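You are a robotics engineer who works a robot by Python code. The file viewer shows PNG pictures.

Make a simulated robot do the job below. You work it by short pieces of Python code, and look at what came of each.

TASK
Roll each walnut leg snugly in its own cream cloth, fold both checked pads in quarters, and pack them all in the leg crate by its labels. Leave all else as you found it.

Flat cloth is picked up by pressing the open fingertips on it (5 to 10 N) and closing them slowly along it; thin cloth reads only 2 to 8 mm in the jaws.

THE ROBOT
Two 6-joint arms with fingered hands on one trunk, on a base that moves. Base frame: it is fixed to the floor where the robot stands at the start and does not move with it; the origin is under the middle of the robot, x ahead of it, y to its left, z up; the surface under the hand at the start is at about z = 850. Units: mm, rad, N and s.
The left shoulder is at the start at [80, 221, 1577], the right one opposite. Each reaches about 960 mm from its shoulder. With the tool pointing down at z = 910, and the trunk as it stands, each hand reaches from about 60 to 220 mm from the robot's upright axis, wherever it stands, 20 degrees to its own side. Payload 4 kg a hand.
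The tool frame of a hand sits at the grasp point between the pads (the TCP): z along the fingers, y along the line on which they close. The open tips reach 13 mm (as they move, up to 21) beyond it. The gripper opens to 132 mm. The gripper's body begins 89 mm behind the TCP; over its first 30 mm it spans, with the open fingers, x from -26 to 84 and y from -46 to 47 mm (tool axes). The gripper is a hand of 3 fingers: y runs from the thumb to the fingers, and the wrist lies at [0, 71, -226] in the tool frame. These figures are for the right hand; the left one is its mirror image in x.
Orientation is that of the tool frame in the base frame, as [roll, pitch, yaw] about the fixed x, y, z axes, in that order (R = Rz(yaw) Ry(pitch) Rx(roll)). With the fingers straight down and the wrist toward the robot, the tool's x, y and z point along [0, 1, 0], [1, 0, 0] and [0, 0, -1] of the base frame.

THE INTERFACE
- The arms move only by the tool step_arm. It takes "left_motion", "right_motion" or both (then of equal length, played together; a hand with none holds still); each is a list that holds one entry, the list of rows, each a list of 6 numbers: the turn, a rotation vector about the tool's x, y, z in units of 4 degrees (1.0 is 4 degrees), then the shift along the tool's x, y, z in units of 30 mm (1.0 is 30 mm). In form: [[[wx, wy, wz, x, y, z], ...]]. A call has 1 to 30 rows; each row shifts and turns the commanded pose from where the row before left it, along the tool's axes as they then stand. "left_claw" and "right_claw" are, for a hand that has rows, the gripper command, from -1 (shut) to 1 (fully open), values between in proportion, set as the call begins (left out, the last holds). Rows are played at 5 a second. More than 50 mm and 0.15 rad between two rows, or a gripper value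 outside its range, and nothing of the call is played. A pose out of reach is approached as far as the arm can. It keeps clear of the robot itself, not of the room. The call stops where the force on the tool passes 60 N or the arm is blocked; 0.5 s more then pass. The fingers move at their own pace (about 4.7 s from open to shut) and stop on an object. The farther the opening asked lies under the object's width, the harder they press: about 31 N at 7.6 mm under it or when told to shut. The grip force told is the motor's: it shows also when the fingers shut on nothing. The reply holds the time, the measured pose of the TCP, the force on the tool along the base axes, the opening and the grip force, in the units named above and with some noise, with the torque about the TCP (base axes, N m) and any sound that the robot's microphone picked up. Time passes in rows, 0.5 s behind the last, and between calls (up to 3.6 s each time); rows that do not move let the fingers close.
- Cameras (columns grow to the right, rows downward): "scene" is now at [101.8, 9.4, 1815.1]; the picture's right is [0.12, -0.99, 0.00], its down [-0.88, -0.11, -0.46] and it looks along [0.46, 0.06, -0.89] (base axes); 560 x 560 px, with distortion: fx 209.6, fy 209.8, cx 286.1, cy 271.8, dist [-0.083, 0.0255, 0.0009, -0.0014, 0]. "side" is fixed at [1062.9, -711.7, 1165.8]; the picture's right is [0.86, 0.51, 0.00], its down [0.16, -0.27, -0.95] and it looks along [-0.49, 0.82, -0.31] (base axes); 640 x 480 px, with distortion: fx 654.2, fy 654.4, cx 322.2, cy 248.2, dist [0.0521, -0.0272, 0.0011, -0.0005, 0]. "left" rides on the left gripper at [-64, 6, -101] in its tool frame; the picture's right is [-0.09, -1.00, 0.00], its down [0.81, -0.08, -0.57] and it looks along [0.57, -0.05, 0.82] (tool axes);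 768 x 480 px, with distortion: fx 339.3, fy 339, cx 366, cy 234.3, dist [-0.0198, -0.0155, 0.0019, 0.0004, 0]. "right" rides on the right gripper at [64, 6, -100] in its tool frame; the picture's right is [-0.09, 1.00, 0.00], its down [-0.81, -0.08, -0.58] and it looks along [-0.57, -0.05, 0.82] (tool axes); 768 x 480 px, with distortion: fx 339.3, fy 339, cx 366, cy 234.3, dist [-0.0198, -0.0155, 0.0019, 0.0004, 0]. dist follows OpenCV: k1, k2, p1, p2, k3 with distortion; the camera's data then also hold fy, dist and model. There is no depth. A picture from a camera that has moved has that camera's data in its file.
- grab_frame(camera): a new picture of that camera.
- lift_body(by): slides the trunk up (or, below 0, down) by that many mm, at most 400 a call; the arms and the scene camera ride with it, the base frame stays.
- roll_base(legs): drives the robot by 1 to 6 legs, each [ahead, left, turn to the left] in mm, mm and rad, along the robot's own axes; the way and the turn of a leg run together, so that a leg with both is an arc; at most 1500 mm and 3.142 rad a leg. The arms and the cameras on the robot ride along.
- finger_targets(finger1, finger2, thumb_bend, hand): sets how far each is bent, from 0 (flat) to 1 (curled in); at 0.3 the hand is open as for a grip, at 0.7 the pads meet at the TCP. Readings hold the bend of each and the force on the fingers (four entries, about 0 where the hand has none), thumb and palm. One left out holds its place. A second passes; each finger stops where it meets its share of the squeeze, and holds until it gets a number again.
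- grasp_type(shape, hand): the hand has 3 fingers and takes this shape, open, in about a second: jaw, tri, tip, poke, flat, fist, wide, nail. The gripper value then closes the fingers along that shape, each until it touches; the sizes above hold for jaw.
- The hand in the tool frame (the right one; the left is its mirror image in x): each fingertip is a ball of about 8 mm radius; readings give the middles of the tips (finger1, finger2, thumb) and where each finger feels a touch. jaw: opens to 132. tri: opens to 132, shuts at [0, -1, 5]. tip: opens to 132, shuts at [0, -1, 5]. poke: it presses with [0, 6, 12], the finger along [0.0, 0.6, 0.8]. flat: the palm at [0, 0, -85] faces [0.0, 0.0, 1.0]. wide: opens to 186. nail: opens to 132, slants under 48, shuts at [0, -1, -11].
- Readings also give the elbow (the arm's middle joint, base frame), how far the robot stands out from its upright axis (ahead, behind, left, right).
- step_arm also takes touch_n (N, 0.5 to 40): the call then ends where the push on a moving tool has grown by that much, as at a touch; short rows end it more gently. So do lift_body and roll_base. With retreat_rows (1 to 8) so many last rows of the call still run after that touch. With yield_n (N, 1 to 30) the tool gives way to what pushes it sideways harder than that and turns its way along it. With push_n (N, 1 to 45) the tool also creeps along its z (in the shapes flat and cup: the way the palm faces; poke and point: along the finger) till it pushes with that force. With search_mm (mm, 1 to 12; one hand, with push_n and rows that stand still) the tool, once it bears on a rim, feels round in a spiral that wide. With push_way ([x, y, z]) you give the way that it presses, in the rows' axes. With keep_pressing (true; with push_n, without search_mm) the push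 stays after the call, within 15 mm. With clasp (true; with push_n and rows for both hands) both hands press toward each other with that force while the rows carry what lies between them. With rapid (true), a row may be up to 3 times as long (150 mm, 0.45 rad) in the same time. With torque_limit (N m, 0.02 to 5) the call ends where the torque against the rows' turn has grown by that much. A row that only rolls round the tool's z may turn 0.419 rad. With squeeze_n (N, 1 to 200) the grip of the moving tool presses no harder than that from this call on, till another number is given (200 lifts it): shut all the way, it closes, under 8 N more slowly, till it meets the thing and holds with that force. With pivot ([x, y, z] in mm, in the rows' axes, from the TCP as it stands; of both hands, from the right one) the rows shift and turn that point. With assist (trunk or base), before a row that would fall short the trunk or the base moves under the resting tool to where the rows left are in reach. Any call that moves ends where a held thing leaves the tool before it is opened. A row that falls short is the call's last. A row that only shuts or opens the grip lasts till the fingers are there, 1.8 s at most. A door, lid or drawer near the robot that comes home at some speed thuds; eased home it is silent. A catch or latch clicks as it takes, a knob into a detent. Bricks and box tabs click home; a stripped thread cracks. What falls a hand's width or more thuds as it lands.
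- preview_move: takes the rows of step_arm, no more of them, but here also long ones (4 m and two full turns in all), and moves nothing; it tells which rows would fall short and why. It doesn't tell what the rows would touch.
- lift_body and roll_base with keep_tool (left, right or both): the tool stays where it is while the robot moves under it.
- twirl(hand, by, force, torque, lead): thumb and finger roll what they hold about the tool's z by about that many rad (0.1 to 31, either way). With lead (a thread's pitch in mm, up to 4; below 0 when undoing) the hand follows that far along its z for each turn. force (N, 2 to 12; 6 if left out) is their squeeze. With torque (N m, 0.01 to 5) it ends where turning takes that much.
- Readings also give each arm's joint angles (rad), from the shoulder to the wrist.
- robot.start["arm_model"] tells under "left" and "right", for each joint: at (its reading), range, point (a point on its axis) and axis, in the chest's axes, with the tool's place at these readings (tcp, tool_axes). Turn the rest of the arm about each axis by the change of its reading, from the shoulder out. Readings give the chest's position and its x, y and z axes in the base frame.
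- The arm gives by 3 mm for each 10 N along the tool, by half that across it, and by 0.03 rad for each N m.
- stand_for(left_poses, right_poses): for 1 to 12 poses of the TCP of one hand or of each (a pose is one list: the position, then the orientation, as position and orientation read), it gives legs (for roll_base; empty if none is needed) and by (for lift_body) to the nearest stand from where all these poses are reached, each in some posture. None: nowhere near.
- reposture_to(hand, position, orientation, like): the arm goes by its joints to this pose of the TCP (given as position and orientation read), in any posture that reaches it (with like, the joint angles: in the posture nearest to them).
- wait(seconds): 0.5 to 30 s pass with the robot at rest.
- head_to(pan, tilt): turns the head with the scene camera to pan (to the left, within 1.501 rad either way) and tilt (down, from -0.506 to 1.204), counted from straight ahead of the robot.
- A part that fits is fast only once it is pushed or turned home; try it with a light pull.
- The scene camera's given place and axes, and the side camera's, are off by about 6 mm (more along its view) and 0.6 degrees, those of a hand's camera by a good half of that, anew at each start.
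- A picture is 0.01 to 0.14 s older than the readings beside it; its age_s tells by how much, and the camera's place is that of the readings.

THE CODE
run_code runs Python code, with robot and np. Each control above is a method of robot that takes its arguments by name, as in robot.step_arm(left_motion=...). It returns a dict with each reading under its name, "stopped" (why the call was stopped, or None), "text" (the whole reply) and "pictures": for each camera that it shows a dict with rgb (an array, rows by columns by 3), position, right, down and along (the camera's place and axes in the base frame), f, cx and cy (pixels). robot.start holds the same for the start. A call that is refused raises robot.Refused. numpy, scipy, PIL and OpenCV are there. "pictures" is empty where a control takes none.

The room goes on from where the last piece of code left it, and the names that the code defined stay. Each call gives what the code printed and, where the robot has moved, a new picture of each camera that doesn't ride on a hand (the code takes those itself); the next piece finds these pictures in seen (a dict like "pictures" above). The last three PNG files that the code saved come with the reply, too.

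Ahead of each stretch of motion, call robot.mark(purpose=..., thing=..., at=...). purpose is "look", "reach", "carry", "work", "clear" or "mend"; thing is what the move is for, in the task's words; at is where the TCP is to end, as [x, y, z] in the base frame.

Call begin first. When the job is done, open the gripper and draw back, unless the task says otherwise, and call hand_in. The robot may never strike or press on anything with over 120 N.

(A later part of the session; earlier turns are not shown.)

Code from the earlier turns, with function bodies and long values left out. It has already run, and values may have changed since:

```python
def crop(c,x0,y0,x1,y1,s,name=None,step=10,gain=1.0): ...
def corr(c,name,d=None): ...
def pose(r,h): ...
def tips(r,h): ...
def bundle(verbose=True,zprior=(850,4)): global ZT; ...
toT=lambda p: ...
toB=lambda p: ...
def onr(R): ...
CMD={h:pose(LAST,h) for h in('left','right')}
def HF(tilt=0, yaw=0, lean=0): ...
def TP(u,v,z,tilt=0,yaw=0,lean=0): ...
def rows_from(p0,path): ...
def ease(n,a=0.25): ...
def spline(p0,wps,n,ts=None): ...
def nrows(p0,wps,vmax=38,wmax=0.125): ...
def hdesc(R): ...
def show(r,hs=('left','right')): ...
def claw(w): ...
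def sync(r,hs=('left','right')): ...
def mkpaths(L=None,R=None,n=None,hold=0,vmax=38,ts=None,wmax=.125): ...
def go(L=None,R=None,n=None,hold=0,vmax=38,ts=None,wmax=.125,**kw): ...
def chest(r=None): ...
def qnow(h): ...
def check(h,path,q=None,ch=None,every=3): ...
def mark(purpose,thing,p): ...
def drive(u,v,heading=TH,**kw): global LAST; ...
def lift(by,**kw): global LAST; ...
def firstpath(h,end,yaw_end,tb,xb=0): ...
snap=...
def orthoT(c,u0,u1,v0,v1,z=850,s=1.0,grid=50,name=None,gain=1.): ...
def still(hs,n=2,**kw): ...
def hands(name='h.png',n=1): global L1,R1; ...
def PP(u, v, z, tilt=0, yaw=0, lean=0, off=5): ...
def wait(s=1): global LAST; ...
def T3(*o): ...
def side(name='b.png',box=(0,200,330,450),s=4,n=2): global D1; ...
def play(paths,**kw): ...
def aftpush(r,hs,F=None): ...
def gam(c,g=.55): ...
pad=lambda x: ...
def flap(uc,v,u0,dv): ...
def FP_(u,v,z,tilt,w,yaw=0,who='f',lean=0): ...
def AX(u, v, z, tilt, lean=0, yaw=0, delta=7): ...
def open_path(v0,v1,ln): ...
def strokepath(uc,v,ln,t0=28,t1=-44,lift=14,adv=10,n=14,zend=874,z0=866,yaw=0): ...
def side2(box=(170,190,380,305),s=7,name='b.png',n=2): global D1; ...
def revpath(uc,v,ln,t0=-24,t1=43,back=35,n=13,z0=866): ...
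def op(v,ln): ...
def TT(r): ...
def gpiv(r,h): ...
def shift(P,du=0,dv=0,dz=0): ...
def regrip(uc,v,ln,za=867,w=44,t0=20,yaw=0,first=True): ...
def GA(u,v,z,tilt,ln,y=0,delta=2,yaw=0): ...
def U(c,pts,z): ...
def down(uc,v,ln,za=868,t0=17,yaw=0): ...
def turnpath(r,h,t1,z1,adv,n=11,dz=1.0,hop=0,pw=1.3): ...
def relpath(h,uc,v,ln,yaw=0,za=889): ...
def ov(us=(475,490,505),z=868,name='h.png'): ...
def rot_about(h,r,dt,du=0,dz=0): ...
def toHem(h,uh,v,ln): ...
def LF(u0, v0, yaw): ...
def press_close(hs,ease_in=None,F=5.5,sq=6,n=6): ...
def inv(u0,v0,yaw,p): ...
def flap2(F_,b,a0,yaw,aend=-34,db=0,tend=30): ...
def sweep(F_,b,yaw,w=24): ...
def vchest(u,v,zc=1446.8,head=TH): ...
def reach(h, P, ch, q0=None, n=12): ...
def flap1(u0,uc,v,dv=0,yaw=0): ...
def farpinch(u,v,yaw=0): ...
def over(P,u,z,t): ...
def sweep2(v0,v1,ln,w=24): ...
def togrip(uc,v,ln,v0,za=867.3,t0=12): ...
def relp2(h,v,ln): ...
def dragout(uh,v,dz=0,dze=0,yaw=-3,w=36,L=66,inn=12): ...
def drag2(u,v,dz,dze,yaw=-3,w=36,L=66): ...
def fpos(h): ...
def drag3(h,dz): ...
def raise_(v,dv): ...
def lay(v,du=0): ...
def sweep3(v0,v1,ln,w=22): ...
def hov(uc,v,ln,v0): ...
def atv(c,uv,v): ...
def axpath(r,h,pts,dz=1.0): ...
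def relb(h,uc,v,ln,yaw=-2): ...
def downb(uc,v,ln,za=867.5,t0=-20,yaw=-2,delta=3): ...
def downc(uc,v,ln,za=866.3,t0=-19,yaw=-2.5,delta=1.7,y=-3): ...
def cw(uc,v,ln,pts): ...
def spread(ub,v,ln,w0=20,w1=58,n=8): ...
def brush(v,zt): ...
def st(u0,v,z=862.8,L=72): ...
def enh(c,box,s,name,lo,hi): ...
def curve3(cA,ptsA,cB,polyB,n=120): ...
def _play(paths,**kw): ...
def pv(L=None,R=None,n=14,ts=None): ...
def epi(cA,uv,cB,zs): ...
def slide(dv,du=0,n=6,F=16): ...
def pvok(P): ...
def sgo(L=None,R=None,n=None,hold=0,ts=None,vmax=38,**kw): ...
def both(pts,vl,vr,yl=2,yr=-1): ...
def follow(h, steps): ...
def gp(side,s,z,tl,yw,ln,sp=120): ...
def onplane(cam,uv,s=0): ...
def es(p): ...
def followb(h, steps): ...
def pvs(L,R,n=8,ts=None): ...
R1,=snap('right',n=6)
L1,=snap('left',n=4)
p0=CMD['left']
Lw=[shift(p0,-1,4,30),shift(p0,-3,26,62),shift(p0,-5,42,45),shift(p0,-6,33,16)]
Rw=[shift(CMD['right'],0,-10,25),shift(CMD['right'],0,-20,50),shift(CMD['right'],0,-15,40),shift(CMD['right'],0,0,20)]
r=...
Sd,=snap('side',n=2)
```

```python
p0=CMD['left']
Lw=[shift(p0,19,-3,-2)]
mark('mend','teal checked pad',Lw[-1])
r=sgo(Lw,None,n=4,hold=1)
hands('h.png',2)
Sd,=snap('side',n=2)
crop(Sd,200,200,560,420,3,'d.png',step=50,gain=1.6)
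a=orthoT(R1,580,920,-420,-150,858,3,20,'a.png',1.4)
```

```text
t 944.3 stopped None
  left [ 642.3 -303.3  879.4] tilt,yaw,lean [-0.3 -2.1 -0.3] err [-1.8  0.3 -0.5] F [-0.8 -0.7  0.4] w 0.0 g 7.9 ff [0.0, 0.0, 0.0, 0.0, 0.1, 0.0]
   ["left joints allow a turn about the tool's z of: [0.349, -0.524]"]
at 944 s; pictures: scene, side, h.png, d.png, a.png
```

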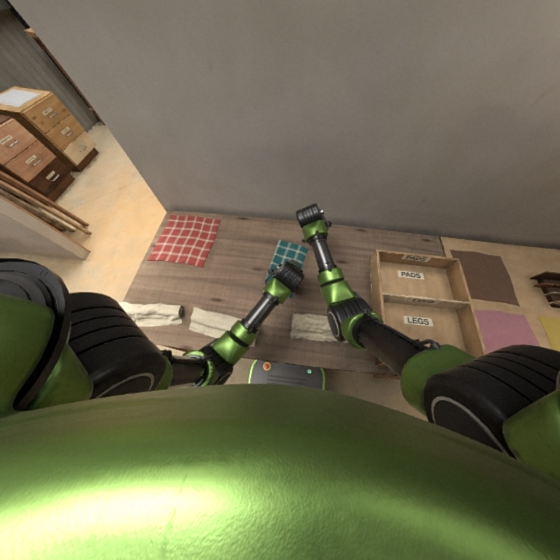

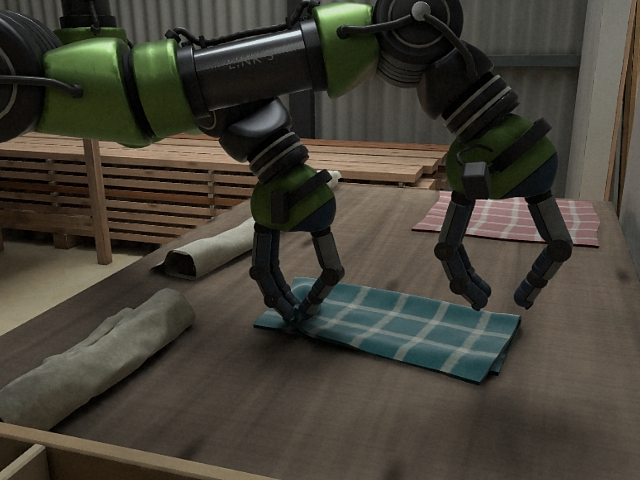

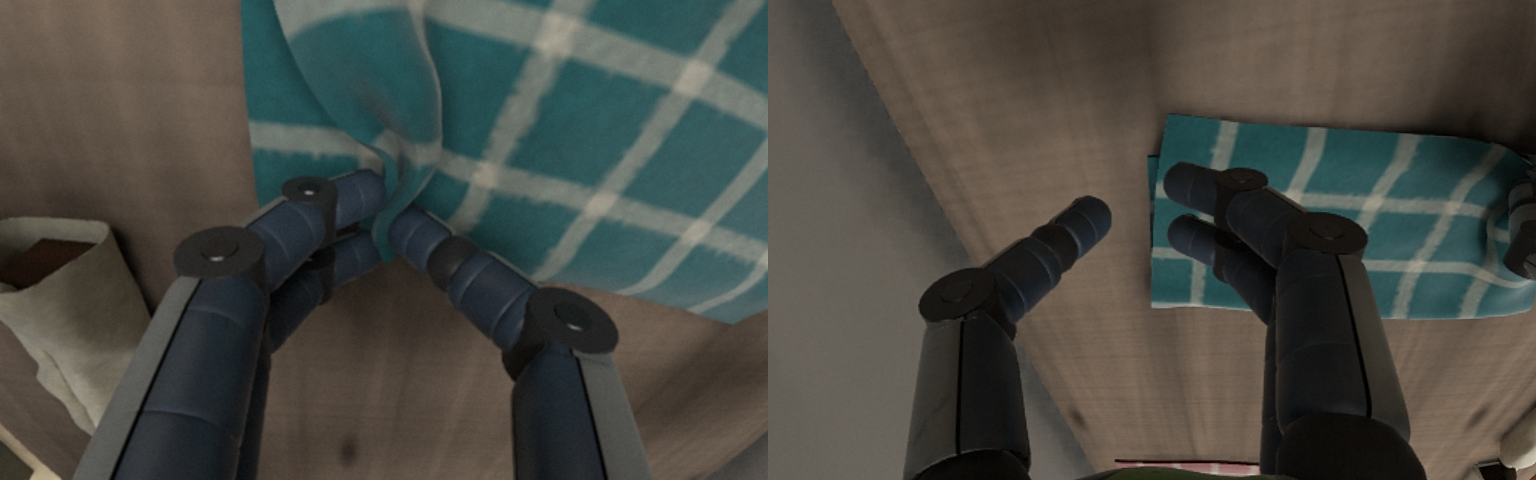

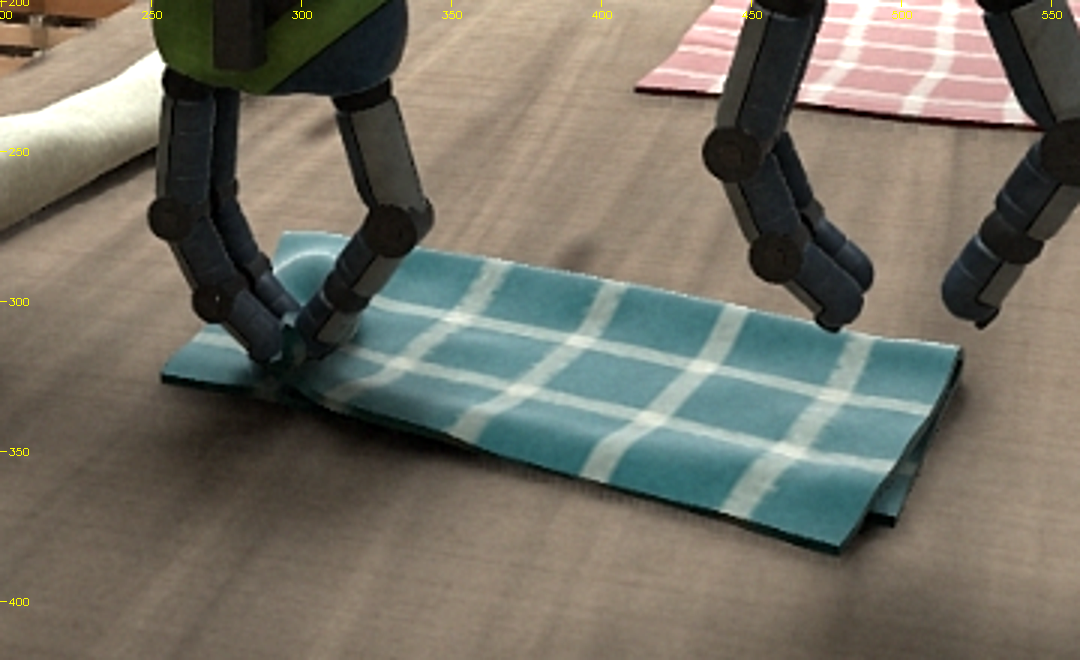

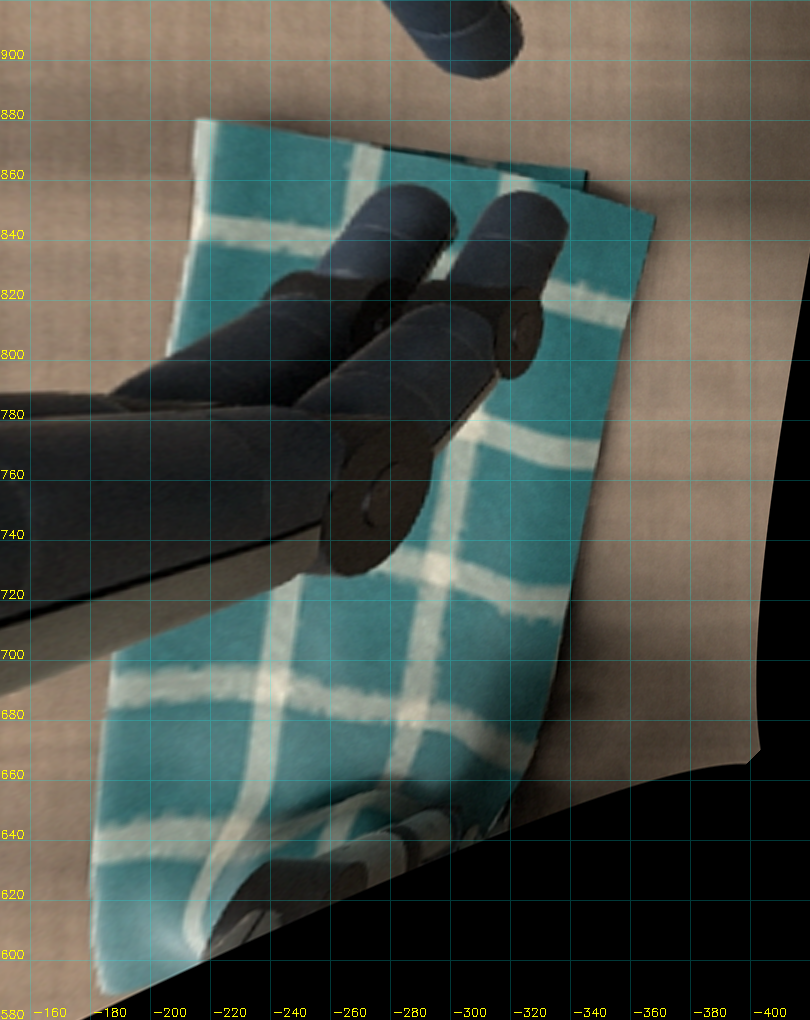

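```python
Rw=[FP_(838,-355,885,-12,32,-10,'t',0),FP_(836,-354,864,-15,32,-10,'t',0)]
print(pvs(None,Rw+[FP_(856,-346,863,-15,32,-10,'t',0)],10))
mark('mend','teal checked pad',Rw[-1])
r=sgo(None,Rw,n=7,rw=32)
r=still(['right'],3,push_n=2.5); aftpush(r,['right'],2.5); TT(r)
hands('h.png',2)
```

```text
every row is in reach
t 946.2 stopped None
  right [ 814.7 -349.4  875.4] tilt,yaw,lean [-15.  -10.    0.1] err [0.4 0.7 0.8] F [ 0.7 -0.8  1.5] w 32.8 g 0.0 ff [0.0, 0.0, 0.0, 0.0, 0.1, 0.1]
   ["right joints allow a turn about the tool's z of: [0.873, -0.349]"]
t 947.4 stopped None
  right [ 815.1 -350.1  875. ] tilt,yaw,lean [-14.9  -9.9   0.2] err [0.7 0.1 0.4] F [ 1.1 -0.   2.4] w 30.7 g 0.0 ff [0.0, 0.0, 0.0, 0.1, 0.0, 0.1]
   ['left_mean force: [-0.42, -0.55, 0.48]', 'right_mean force: [0.76, -0.19, 1.74]', "right joints allow a turn about the tool's z of: [0.873, -0.349]"]
   tips left [[637.7, -291.0, 872.5], [638.5, -314.8, 874.6], [656.4, -304.0, 875.7]] gap 18.4
   tips right [[789.0, -357.4, 877.0], [792.7, -333.7, 876.7], [838.1, -354.4, 864.4]] gap 49.6
at 947 s; pictures: scene, side, h.png
```

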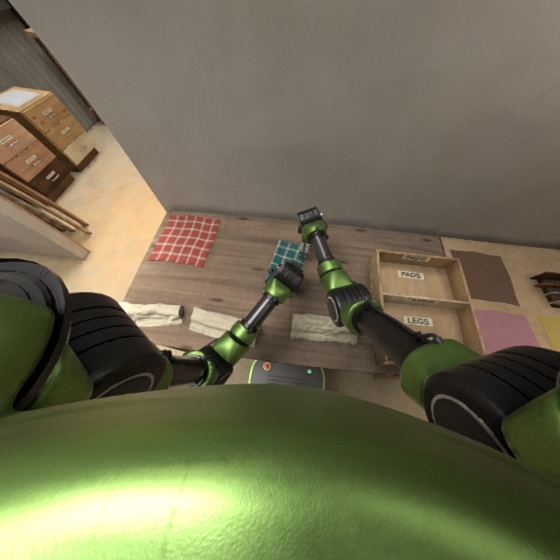

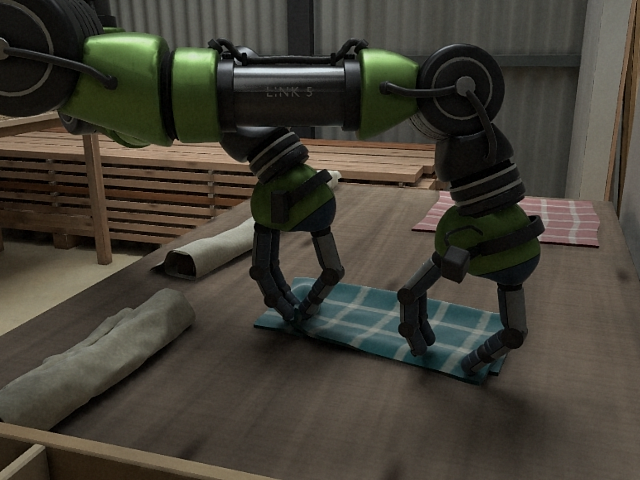

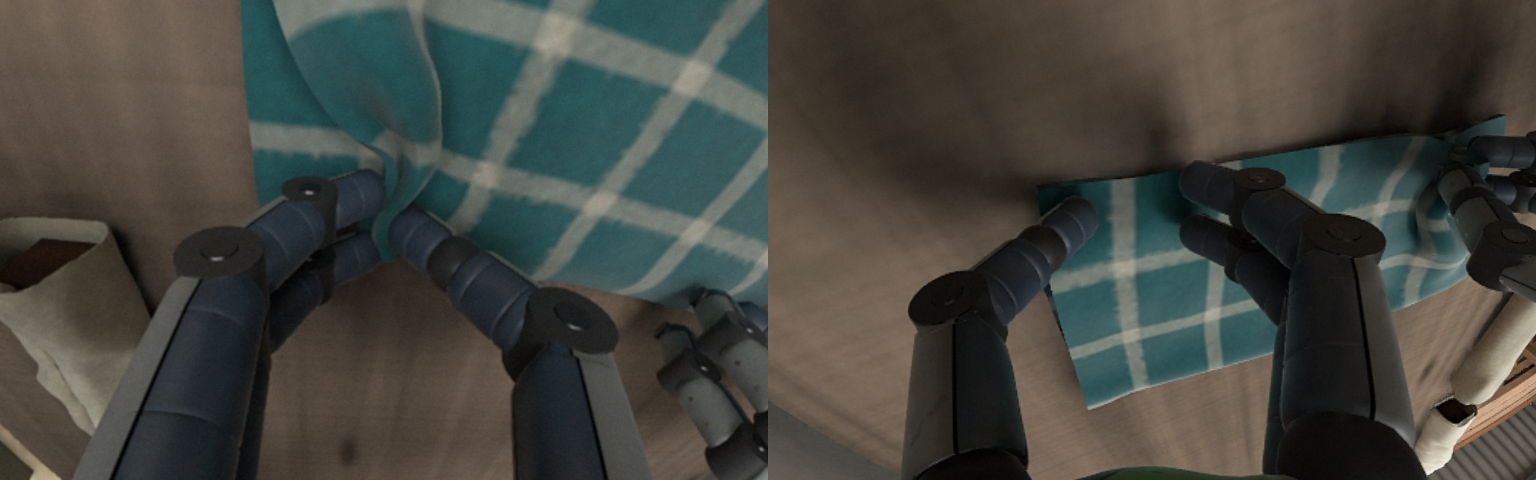

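```python
p0=CMD['right']
path=[shift(p0,19*k,11*k,0) for k in(.2,.5,.8,1,1)]
mark('mend','teal checked pad',path[-1])
r=play({'right':path},push_n=2.8); aftpush(r,['right'],2.8); TT(r)
hands('h.png',2)
Sd,=snap('side',n=2)
crop(Sd,200,200,560,420,3,'d.png',step=50,gain=1.6)
a=orthoT(R1,580,920,-420,-150,858,3,20,'a.png',1.4)
```

```text
t 949.1 stopped None
  right [ 833.2 -339.1  873.3] tilt,yaw,lean [-14.9 -10.    0.2] err [-0.6  0.  -1. ] F [-0.8 -0.8  4.2] w 33.3 g 0.1 ff [0.0, 0.0, 0.0, 0.0, 0.0, 0.0]
   ["right joints allow a turn about the tool's z of: [0.698, -0.349]"]
   tips left [[637.6, -291.0, 872.6], [638.4, -314.8, 874.7], [656.3, -304.0, 875.8]] gap 18.4
   tips right [[807.2, -346.3, 875.3], [811.0, -322.6, 875.0], [856.2, -342.6, 863.1]] gap 49.4
at 949 s; pictures: scene, side, h.png, d.png, a.png
```

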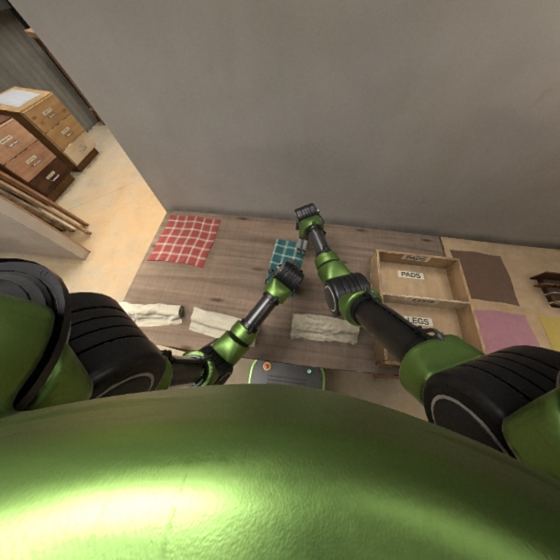

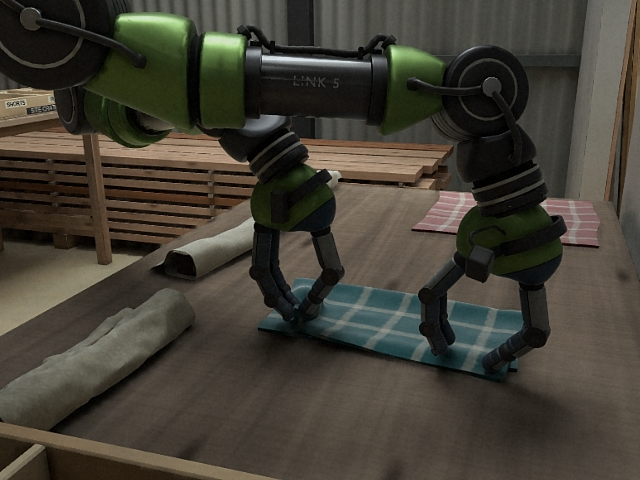

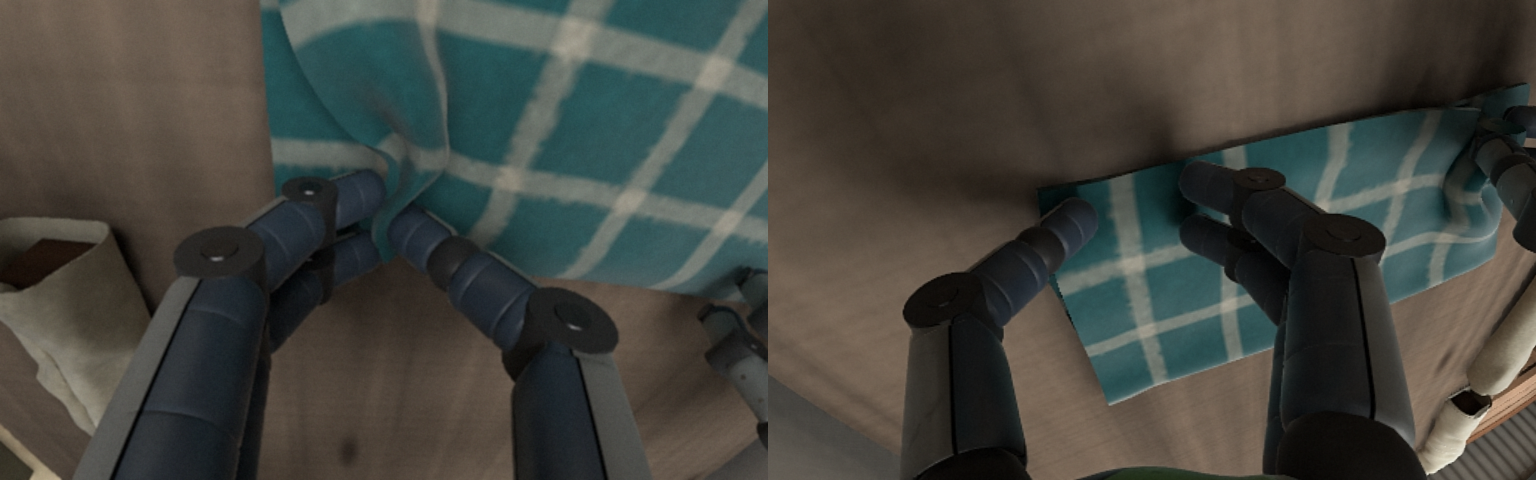

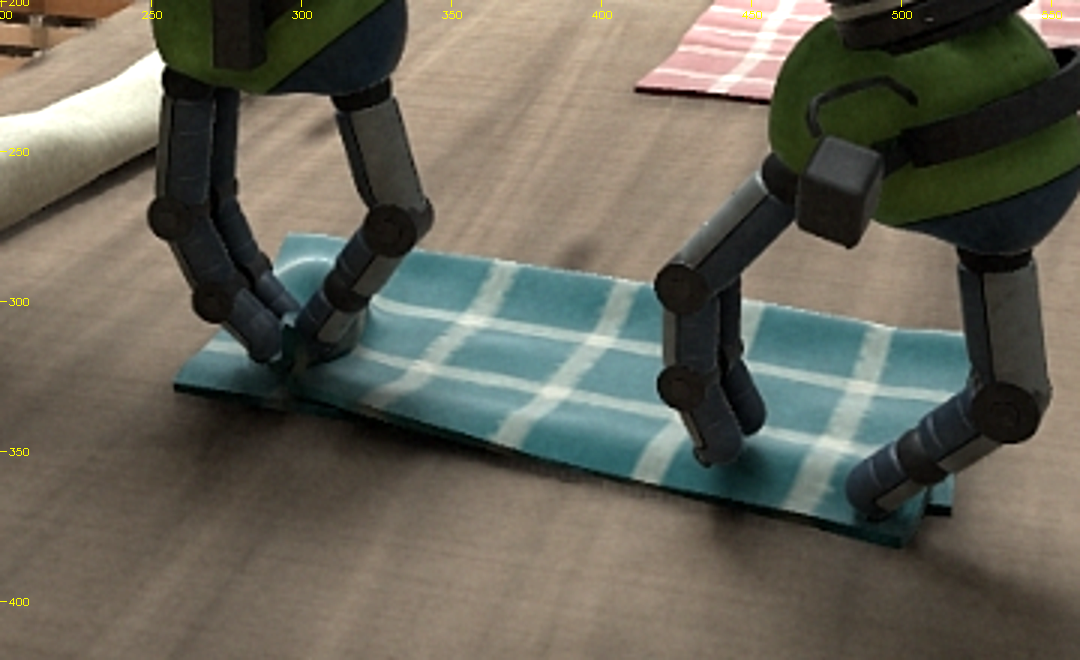

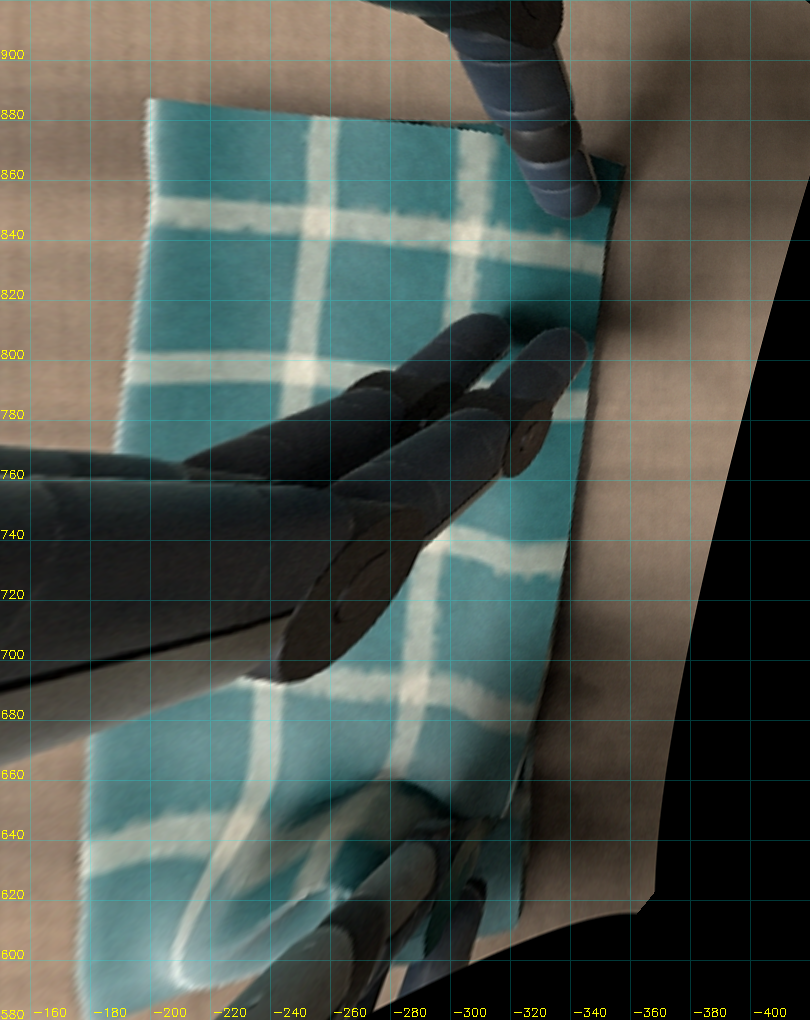

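```python
print('A',U(Sd,[(500,381)],853),'B',U(Sd,[(516.5,370)],853),'C',U(Sd,[(257.5,328)],853))
Rw=[FP_(857,-344,862.5,-1,32,3,'t',1)]
mark('mend','teal checked pad',Rw[-1])
r=sgo(None,Rw,n=4); TT(r)
r=press_close(['right'],{'right':(-13,0)},F=4.5,sq=8)
hands('h.png',2)
Sd,=snap('side',n=2)
crop(Sd,200,200,560,420,3,'d.png',step=50,gain=1.6)
```

```text
A [[865.8, -359.2, 853.0]] B [[879.5, -333.1, 853.0]] C [[604.6, -319.3, 853.0]]
t 950.4 stopped None
  right [ 832.8 -344.4  868.4] tilt,yaw,lean [-1.2  2.9  1.1] err [-0.4  0.9  1. ] F [ 0.1 -0.2  4.7] w 33.0 g 0.1 ff [0.0, 0.1, 0.0, 0.0, 0.0, 0.0]
   ["right joints allow a turn about the tool's z of: [1.571, -0.175]"]
   tips left [[637.5, -291.1, 872.5], [638.4, -314.9, 874.6], [656.3, -304.1, 875.7]] gap 18.4
   tips right [[809.2, -357.2, 864.4], [809.2, -333.4, 864.7], [858.5, -342.6, 864.2]] gap 49.4
t 951.2 stopped None
  right [ 833.1 -344.4  868.4] tilt,yaw,lean [-1.2  2.9  1.2] err [-0.  1.  1.] F [1.  0.1 4.2] w 33.3 g 0.0 ff [0.1, 0.0, 0.0, 0.0, 0.1, 0.0]
   ['left_mean force: [-0.23, -0.47, 0.31]', 'right_mean force: [0.81, 0.04, 4.28]', "right joints allow a turn about the tool's z of: [1.571, -0.175]"]
t 953.1 stopped None
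  right [ 820.2 -344.9  869.2] tilt,yaw,lean [-1.1  3.   1.2] err [ 0.2 -0.6  2.1] F [-0.5 -0.1  5. ] w 0.0 g 0.7 ff [0.0, 0.0, 0.0, 0.0, 0.0, 0.1]
   ["right joints allow a turn about the tool's z of: [1.745, -0.175]"]
   tips left [[637.4, -291.1, 872.5], [638.2, -314.8, 874.6], [656.1, -304.0, 875.7]] gap 18.4
   tips right [[813.4, -357.5, 862.7], [811.0, -334.1, 863.8], [830.7, -343.8, 863.8]] gap 18.6
at 953 s; pictures: scene, side, h.png, d.png
```

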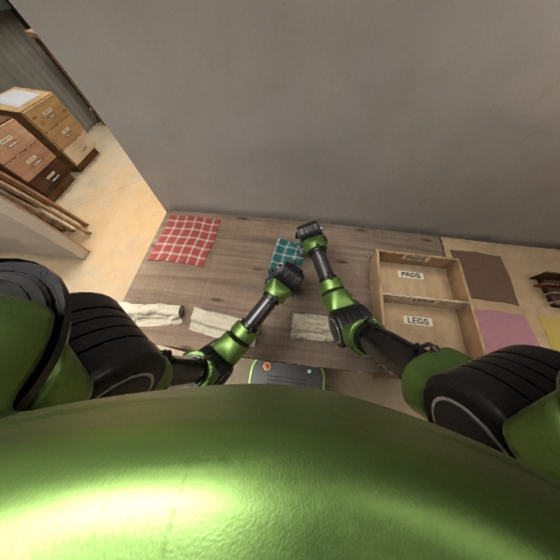

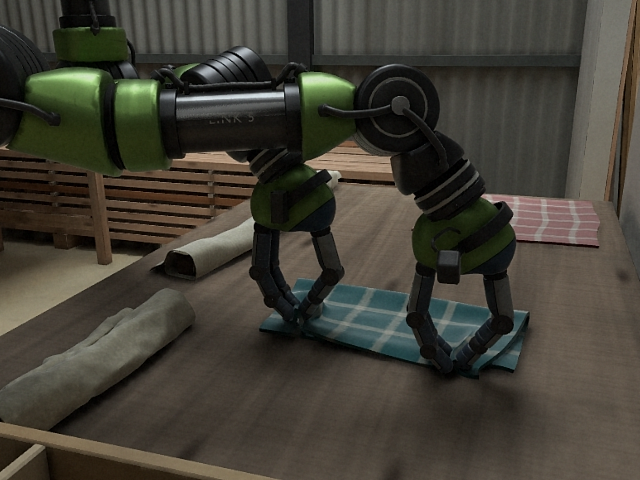

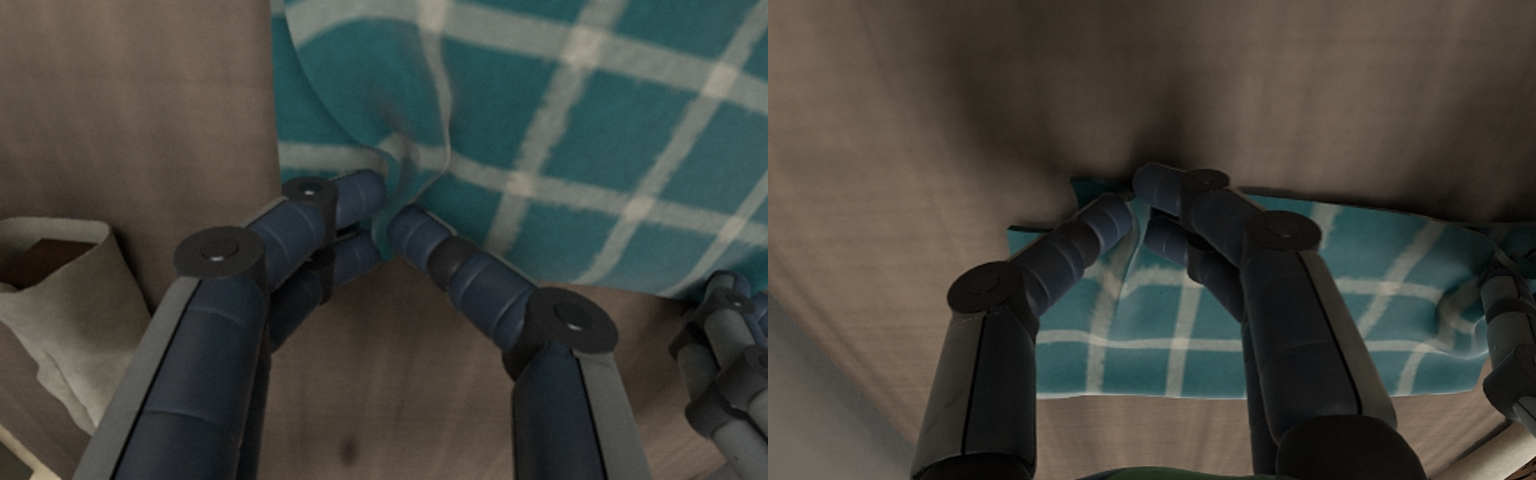

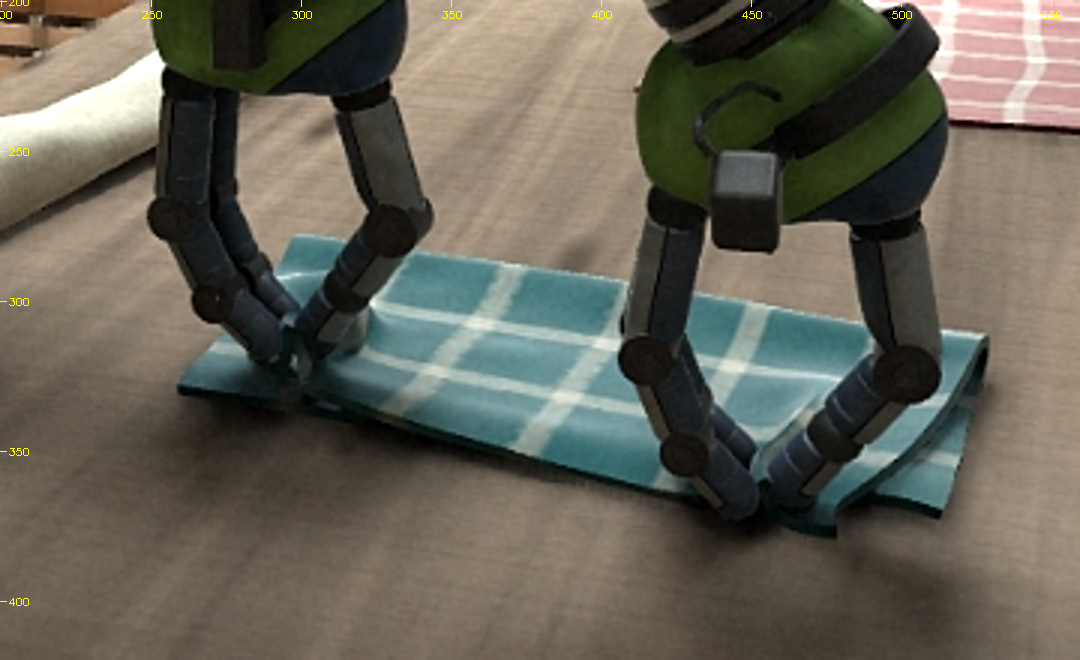

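```python
pl=CMD['left']; pr=CMD['right']
Lw=[shift(pl,0,6,20),shift(pl,1,26,52),shift(pl,2,12,32),shift(pl,2,-6,4)]
Rw=[shift(pr,2,12,32),shift(pr,9,52,66),shift(pr,11,40,45),shift(pr,11,23,16)]
print(pvs(Lw,Rw,12,ts=[0,1,2,3,4]))
mark('mend','teal checked pad',Rw[-1])
r=sgo(Lw,Rw,n=12,hold=1,ts=[0,1,2.2,3,4]); TT(r)
hands('h.png',2)
Sd,=snap('side',n=2)
crop(Sd,200,200,560,420,3,'d.png',step=50,gain=1.6)
a=orthoT(R1,580,920,-420,-150,858,3,20,'a.png',1.4)
```

```text
every row is in reach
t 956.2 stopped None
  left [ 645.1 -309.2  883. ] tilt,yaw,lean [-0.2 -2.1 -0.3] err [-1.1  0.3 -0.9] F [-0.2  0.3 -0.1] w 0.0 g 7.5 ff [0.0, 0.0, 0.0, 0.0, 0.0, 0.0]
  right [ 831.  -322.2  883. ] tilt,yaw,lean [-1.2  2.9  1.1] err [-0.2 -0.3 -0.9] F [ 0.5 -0.   0.4] w 0.0 g 7.9 ff [0.1, 0.0, 0.0, 0.0, 0.0, 0.0]
   ["left joints allow a turn about the tool's z of: [0.349, -0.175]", "right joints allow a turn about the tool's z of: [0.175, -0.175]"]
   tips left [[640.3, -297.1, 876.0], [641.1, -320.8, 878.1], [659.1, -310.0, 879.2]] gap 18.4
   tips right [[825.2, -333.8, 877.4], [821.8, -311.3, 877.6], [840.4, -321.4, 879.3]] gap 16.9
at 956 s; pictures: scene, side, h.png, d.png, a.png
```

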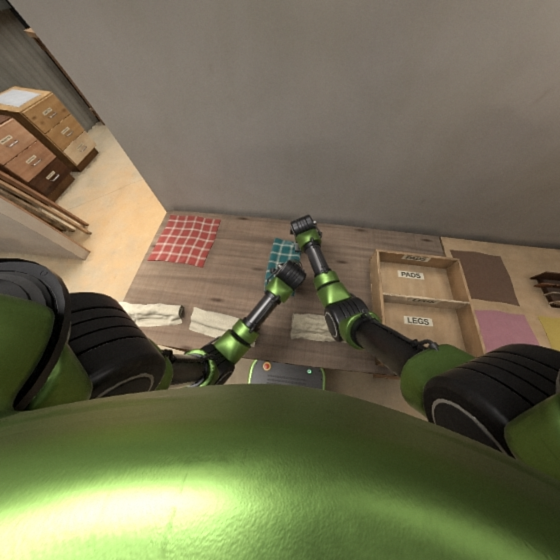

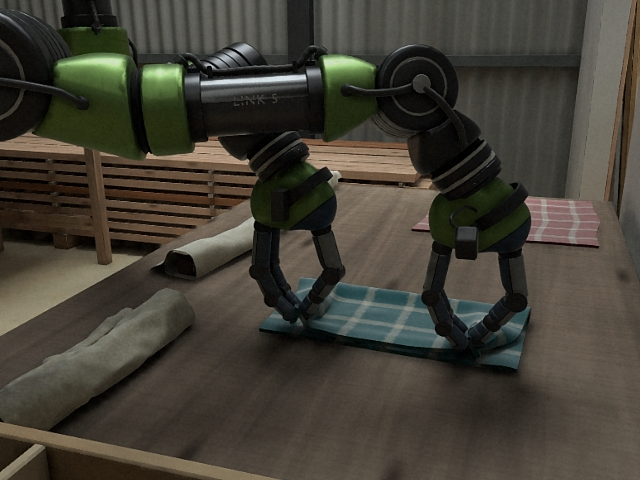

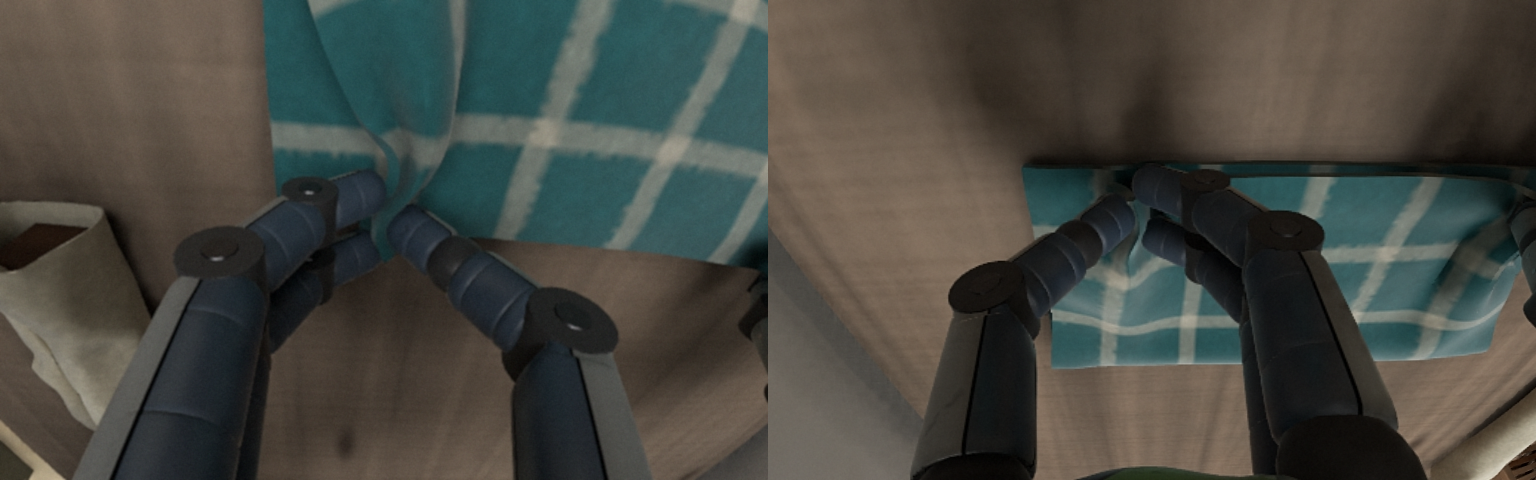

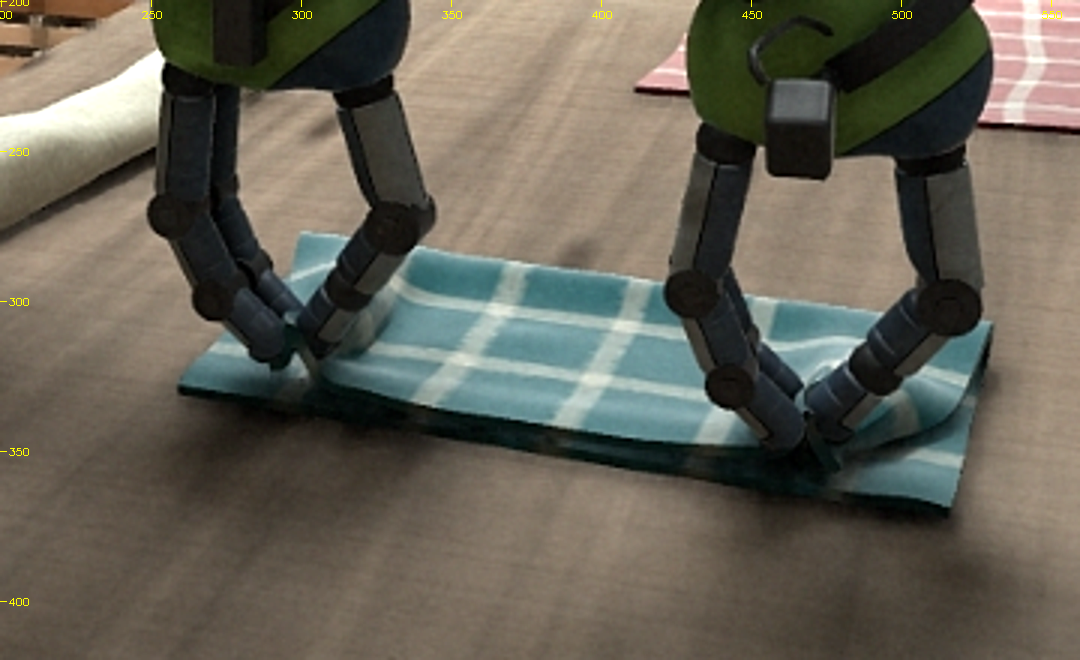

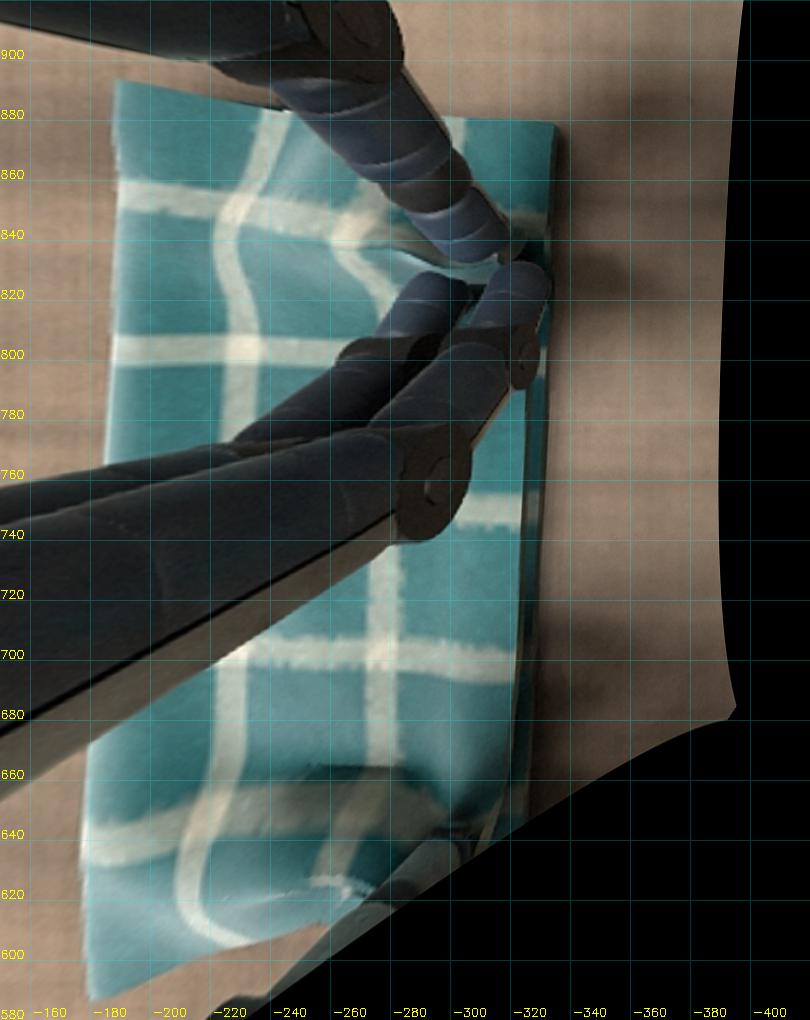

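```python
pl=CMD['left']; pr=CMD['right']
Lw=[shift(pl,-8,-2,-5),shift(pl,-19,-2,-4),shift(pl,-22,0,22)]
Rw=[shift(pr,8,-2,-5),shift(pr,20,-2,-4),shift(pr,22,-4,22)]
mark('clear','teal checked pad',Rw[-1])
r=sgo(Lw,Rw,n=10,ts=[0,1,2.2,3],lw=36,rw=36); TT(r)
hands('h.png',2)
Sd,=snap('side',n=2)
crop(Sd,200,200,560,420,3,'d.png',step=50,gain=1.6)
a=orthoT(R1,580,920,-420,-150,858,3,20,'a.png',1.4)
```

```text
t 959.0 stopped None
  left [ 622.3 -308.8  905.1] tilt,yaw,lean [-0.2 -2.1 -0.3] err [-1.8  0.8 -0.8] F [-0.4 -0.1  0. ] w 36.7 g 0.1 ff [0.0, 0.0, 0.0, 0.0, 0.0, 0.0]
  right [ 852.9 -326.3  904.2] tilt,yaw,lean [-1.2  2.9  1.1] err [-0.3 -0.4 -1.7] F [ 0.3 -0.6  0.1] w 35.9 g 0.0 ff [0.0, 0.0, 0.0, 0.1, 0.0, 0.0]
   ["left joints allow a turn about the tool's z of: [0.349, -0.524]", "right joints allow a turn about the tool's z of: [1.396, -0.175]"]
   tips left [[597.0, -295.5, 899.5], [595.6, -320.5, 900.3], [648.6, -310.6, 901.2]] gap 52.4
   tips right [[827.4, -339.0, 899.5], [827.0, -315.0, 900.2], [880.0, -324.8, 899.4]] gap 52.9
at 959 s; pictures: scene, side, h.png, d.png, a.png
```

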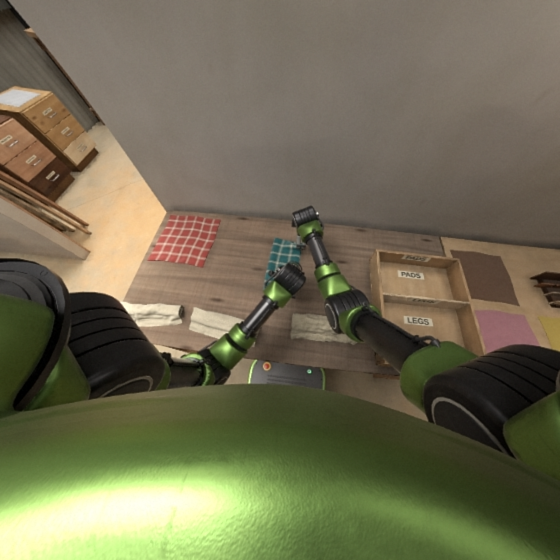

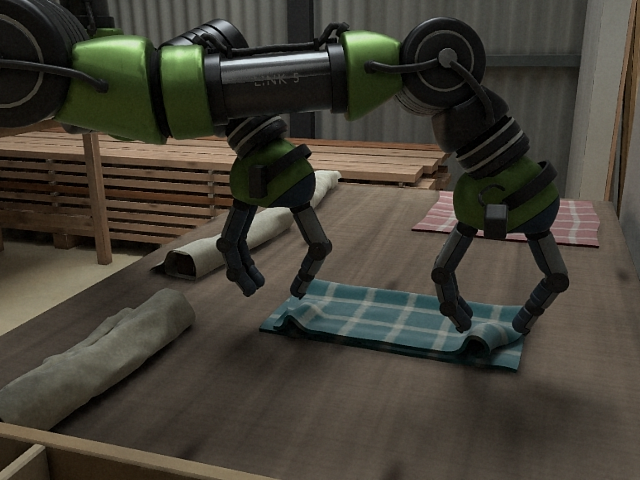

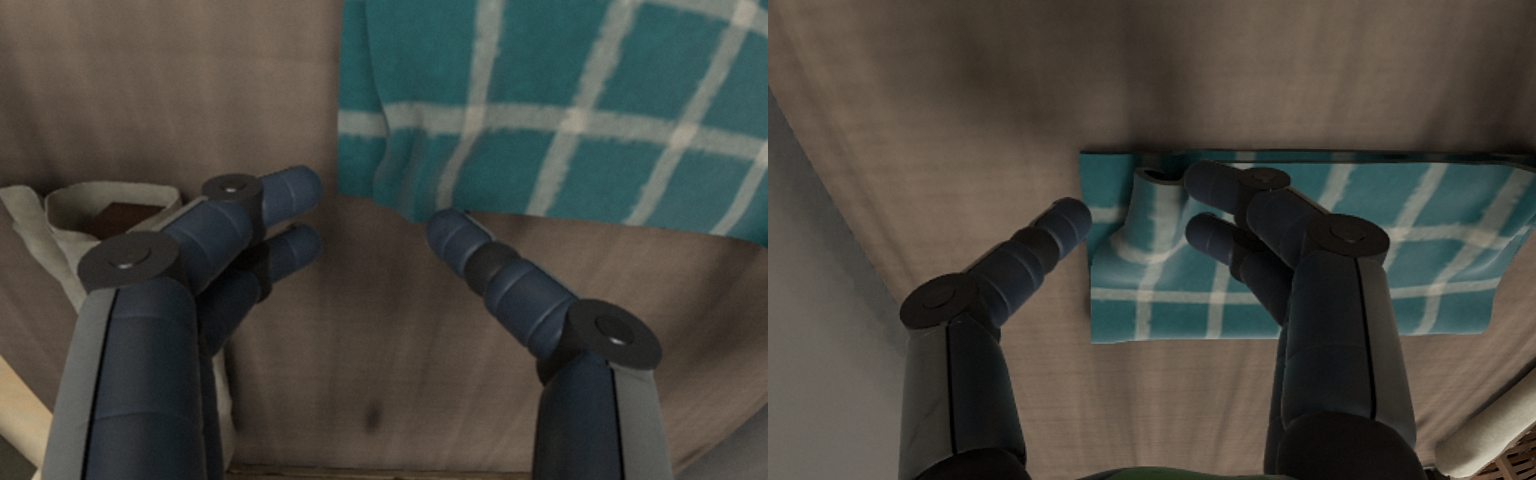

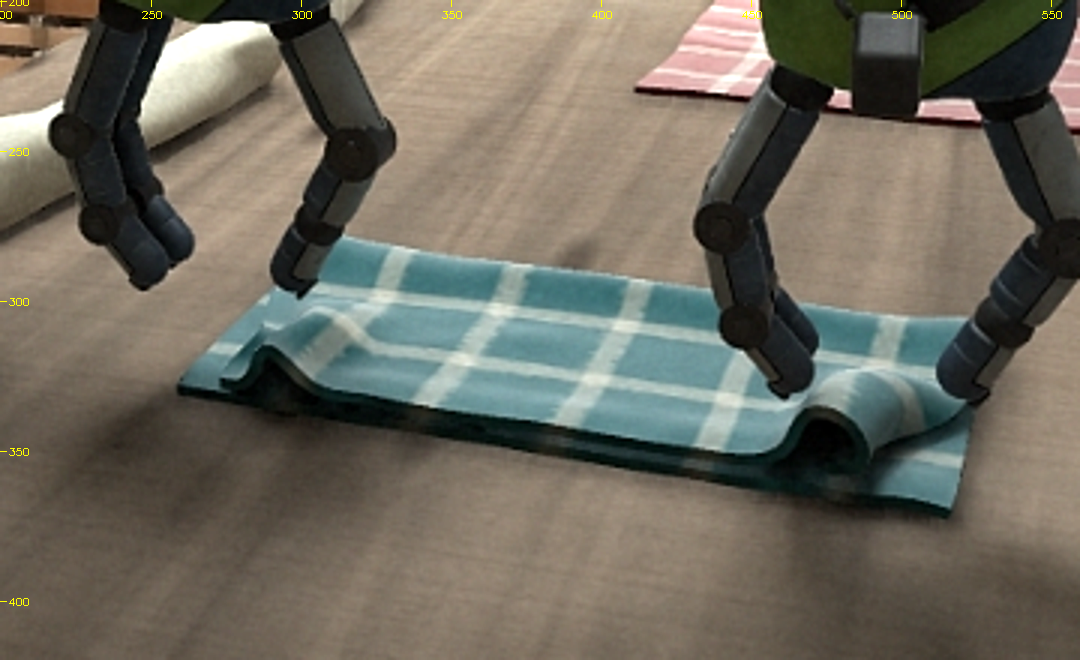

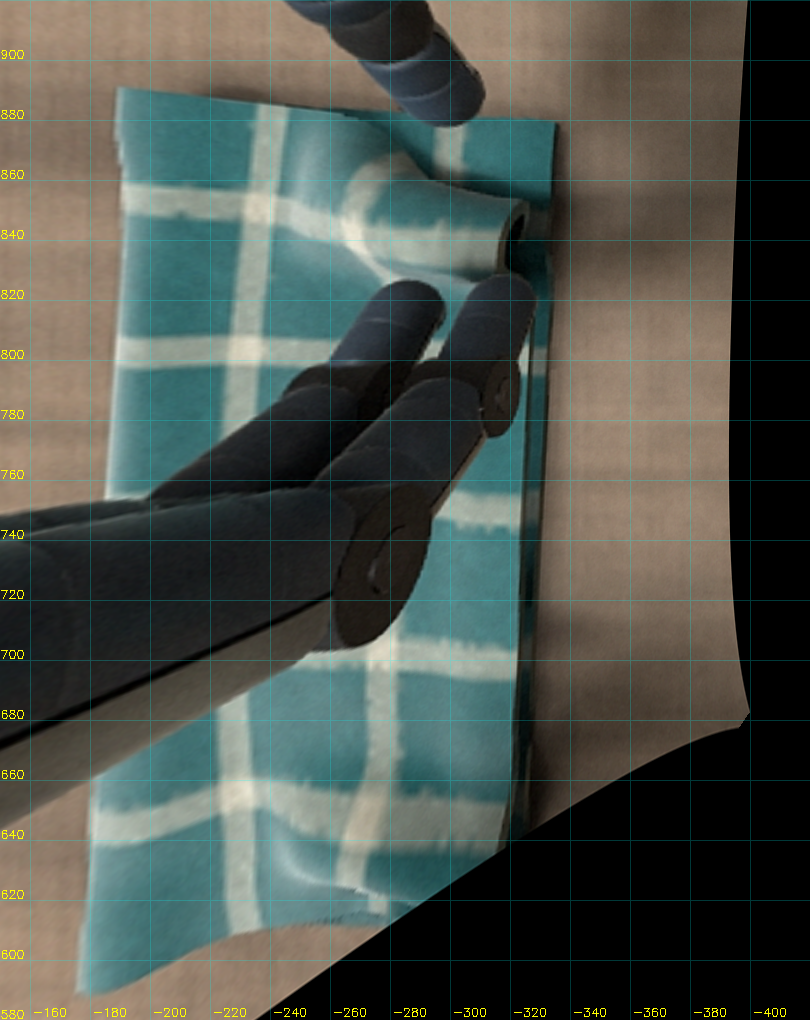

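```python
Lw=[TP(700,-280,912,0,-3,0),TP(745,-258,895,0,-3,0),TP(745,-258,875.5,0,-3,0)]
Rw=[TP(835,-400,925,0,0,8),TP(790,-460,940,0,0,15),TP(770,-480,945,0,0,18)]
print(pvs(Lw,Rw,11,ts=[0,2,3.3,4]))
mark('reach','teal checked pad',Lw[-1])
r=sgo(Lw,Rw,n=11,ts=[0,2,3.3,4],lw=44)
r=press_close(['left'],None,F=6.5,sq=14,n=9)
hands('h.png',2)
Sd,=snap('side',n=2)
crop(Sd,200,200,560,420,3,'d.png',step=50,gain=1.6)
```

```text
right hand would fall short: row 11 (row 11: joint 6 at its end (1 is at the shoulder); short by 6.0 mm and 0.017 rad; the last po
PREVIEW: ['right hand would fall short: row 11 (row 11: joint 6 at its end (1 is at the shoulder); short by 6.0 mm and 0.017 rad; the last pose is in reach with the trunk moved by -50.0 mm; with assist the robot looks for a place from which the rows are in reach)']
Traceback (most recent call last):
  File "code419", line 5, in <module>
    r=sgo(Lw,Rw,n=11,ts=[0,2,3.3,4],lw=44)
  File "code287", line 9, in sgo
    if not pvok(P): raise RuntimeError('not in reach')
                    ^^^^^^^^^^^^^^^^^^^^^^^^^^^^^^^^^^
RuntimeError: not in reach
at 959 s; pictures: scene, side
```

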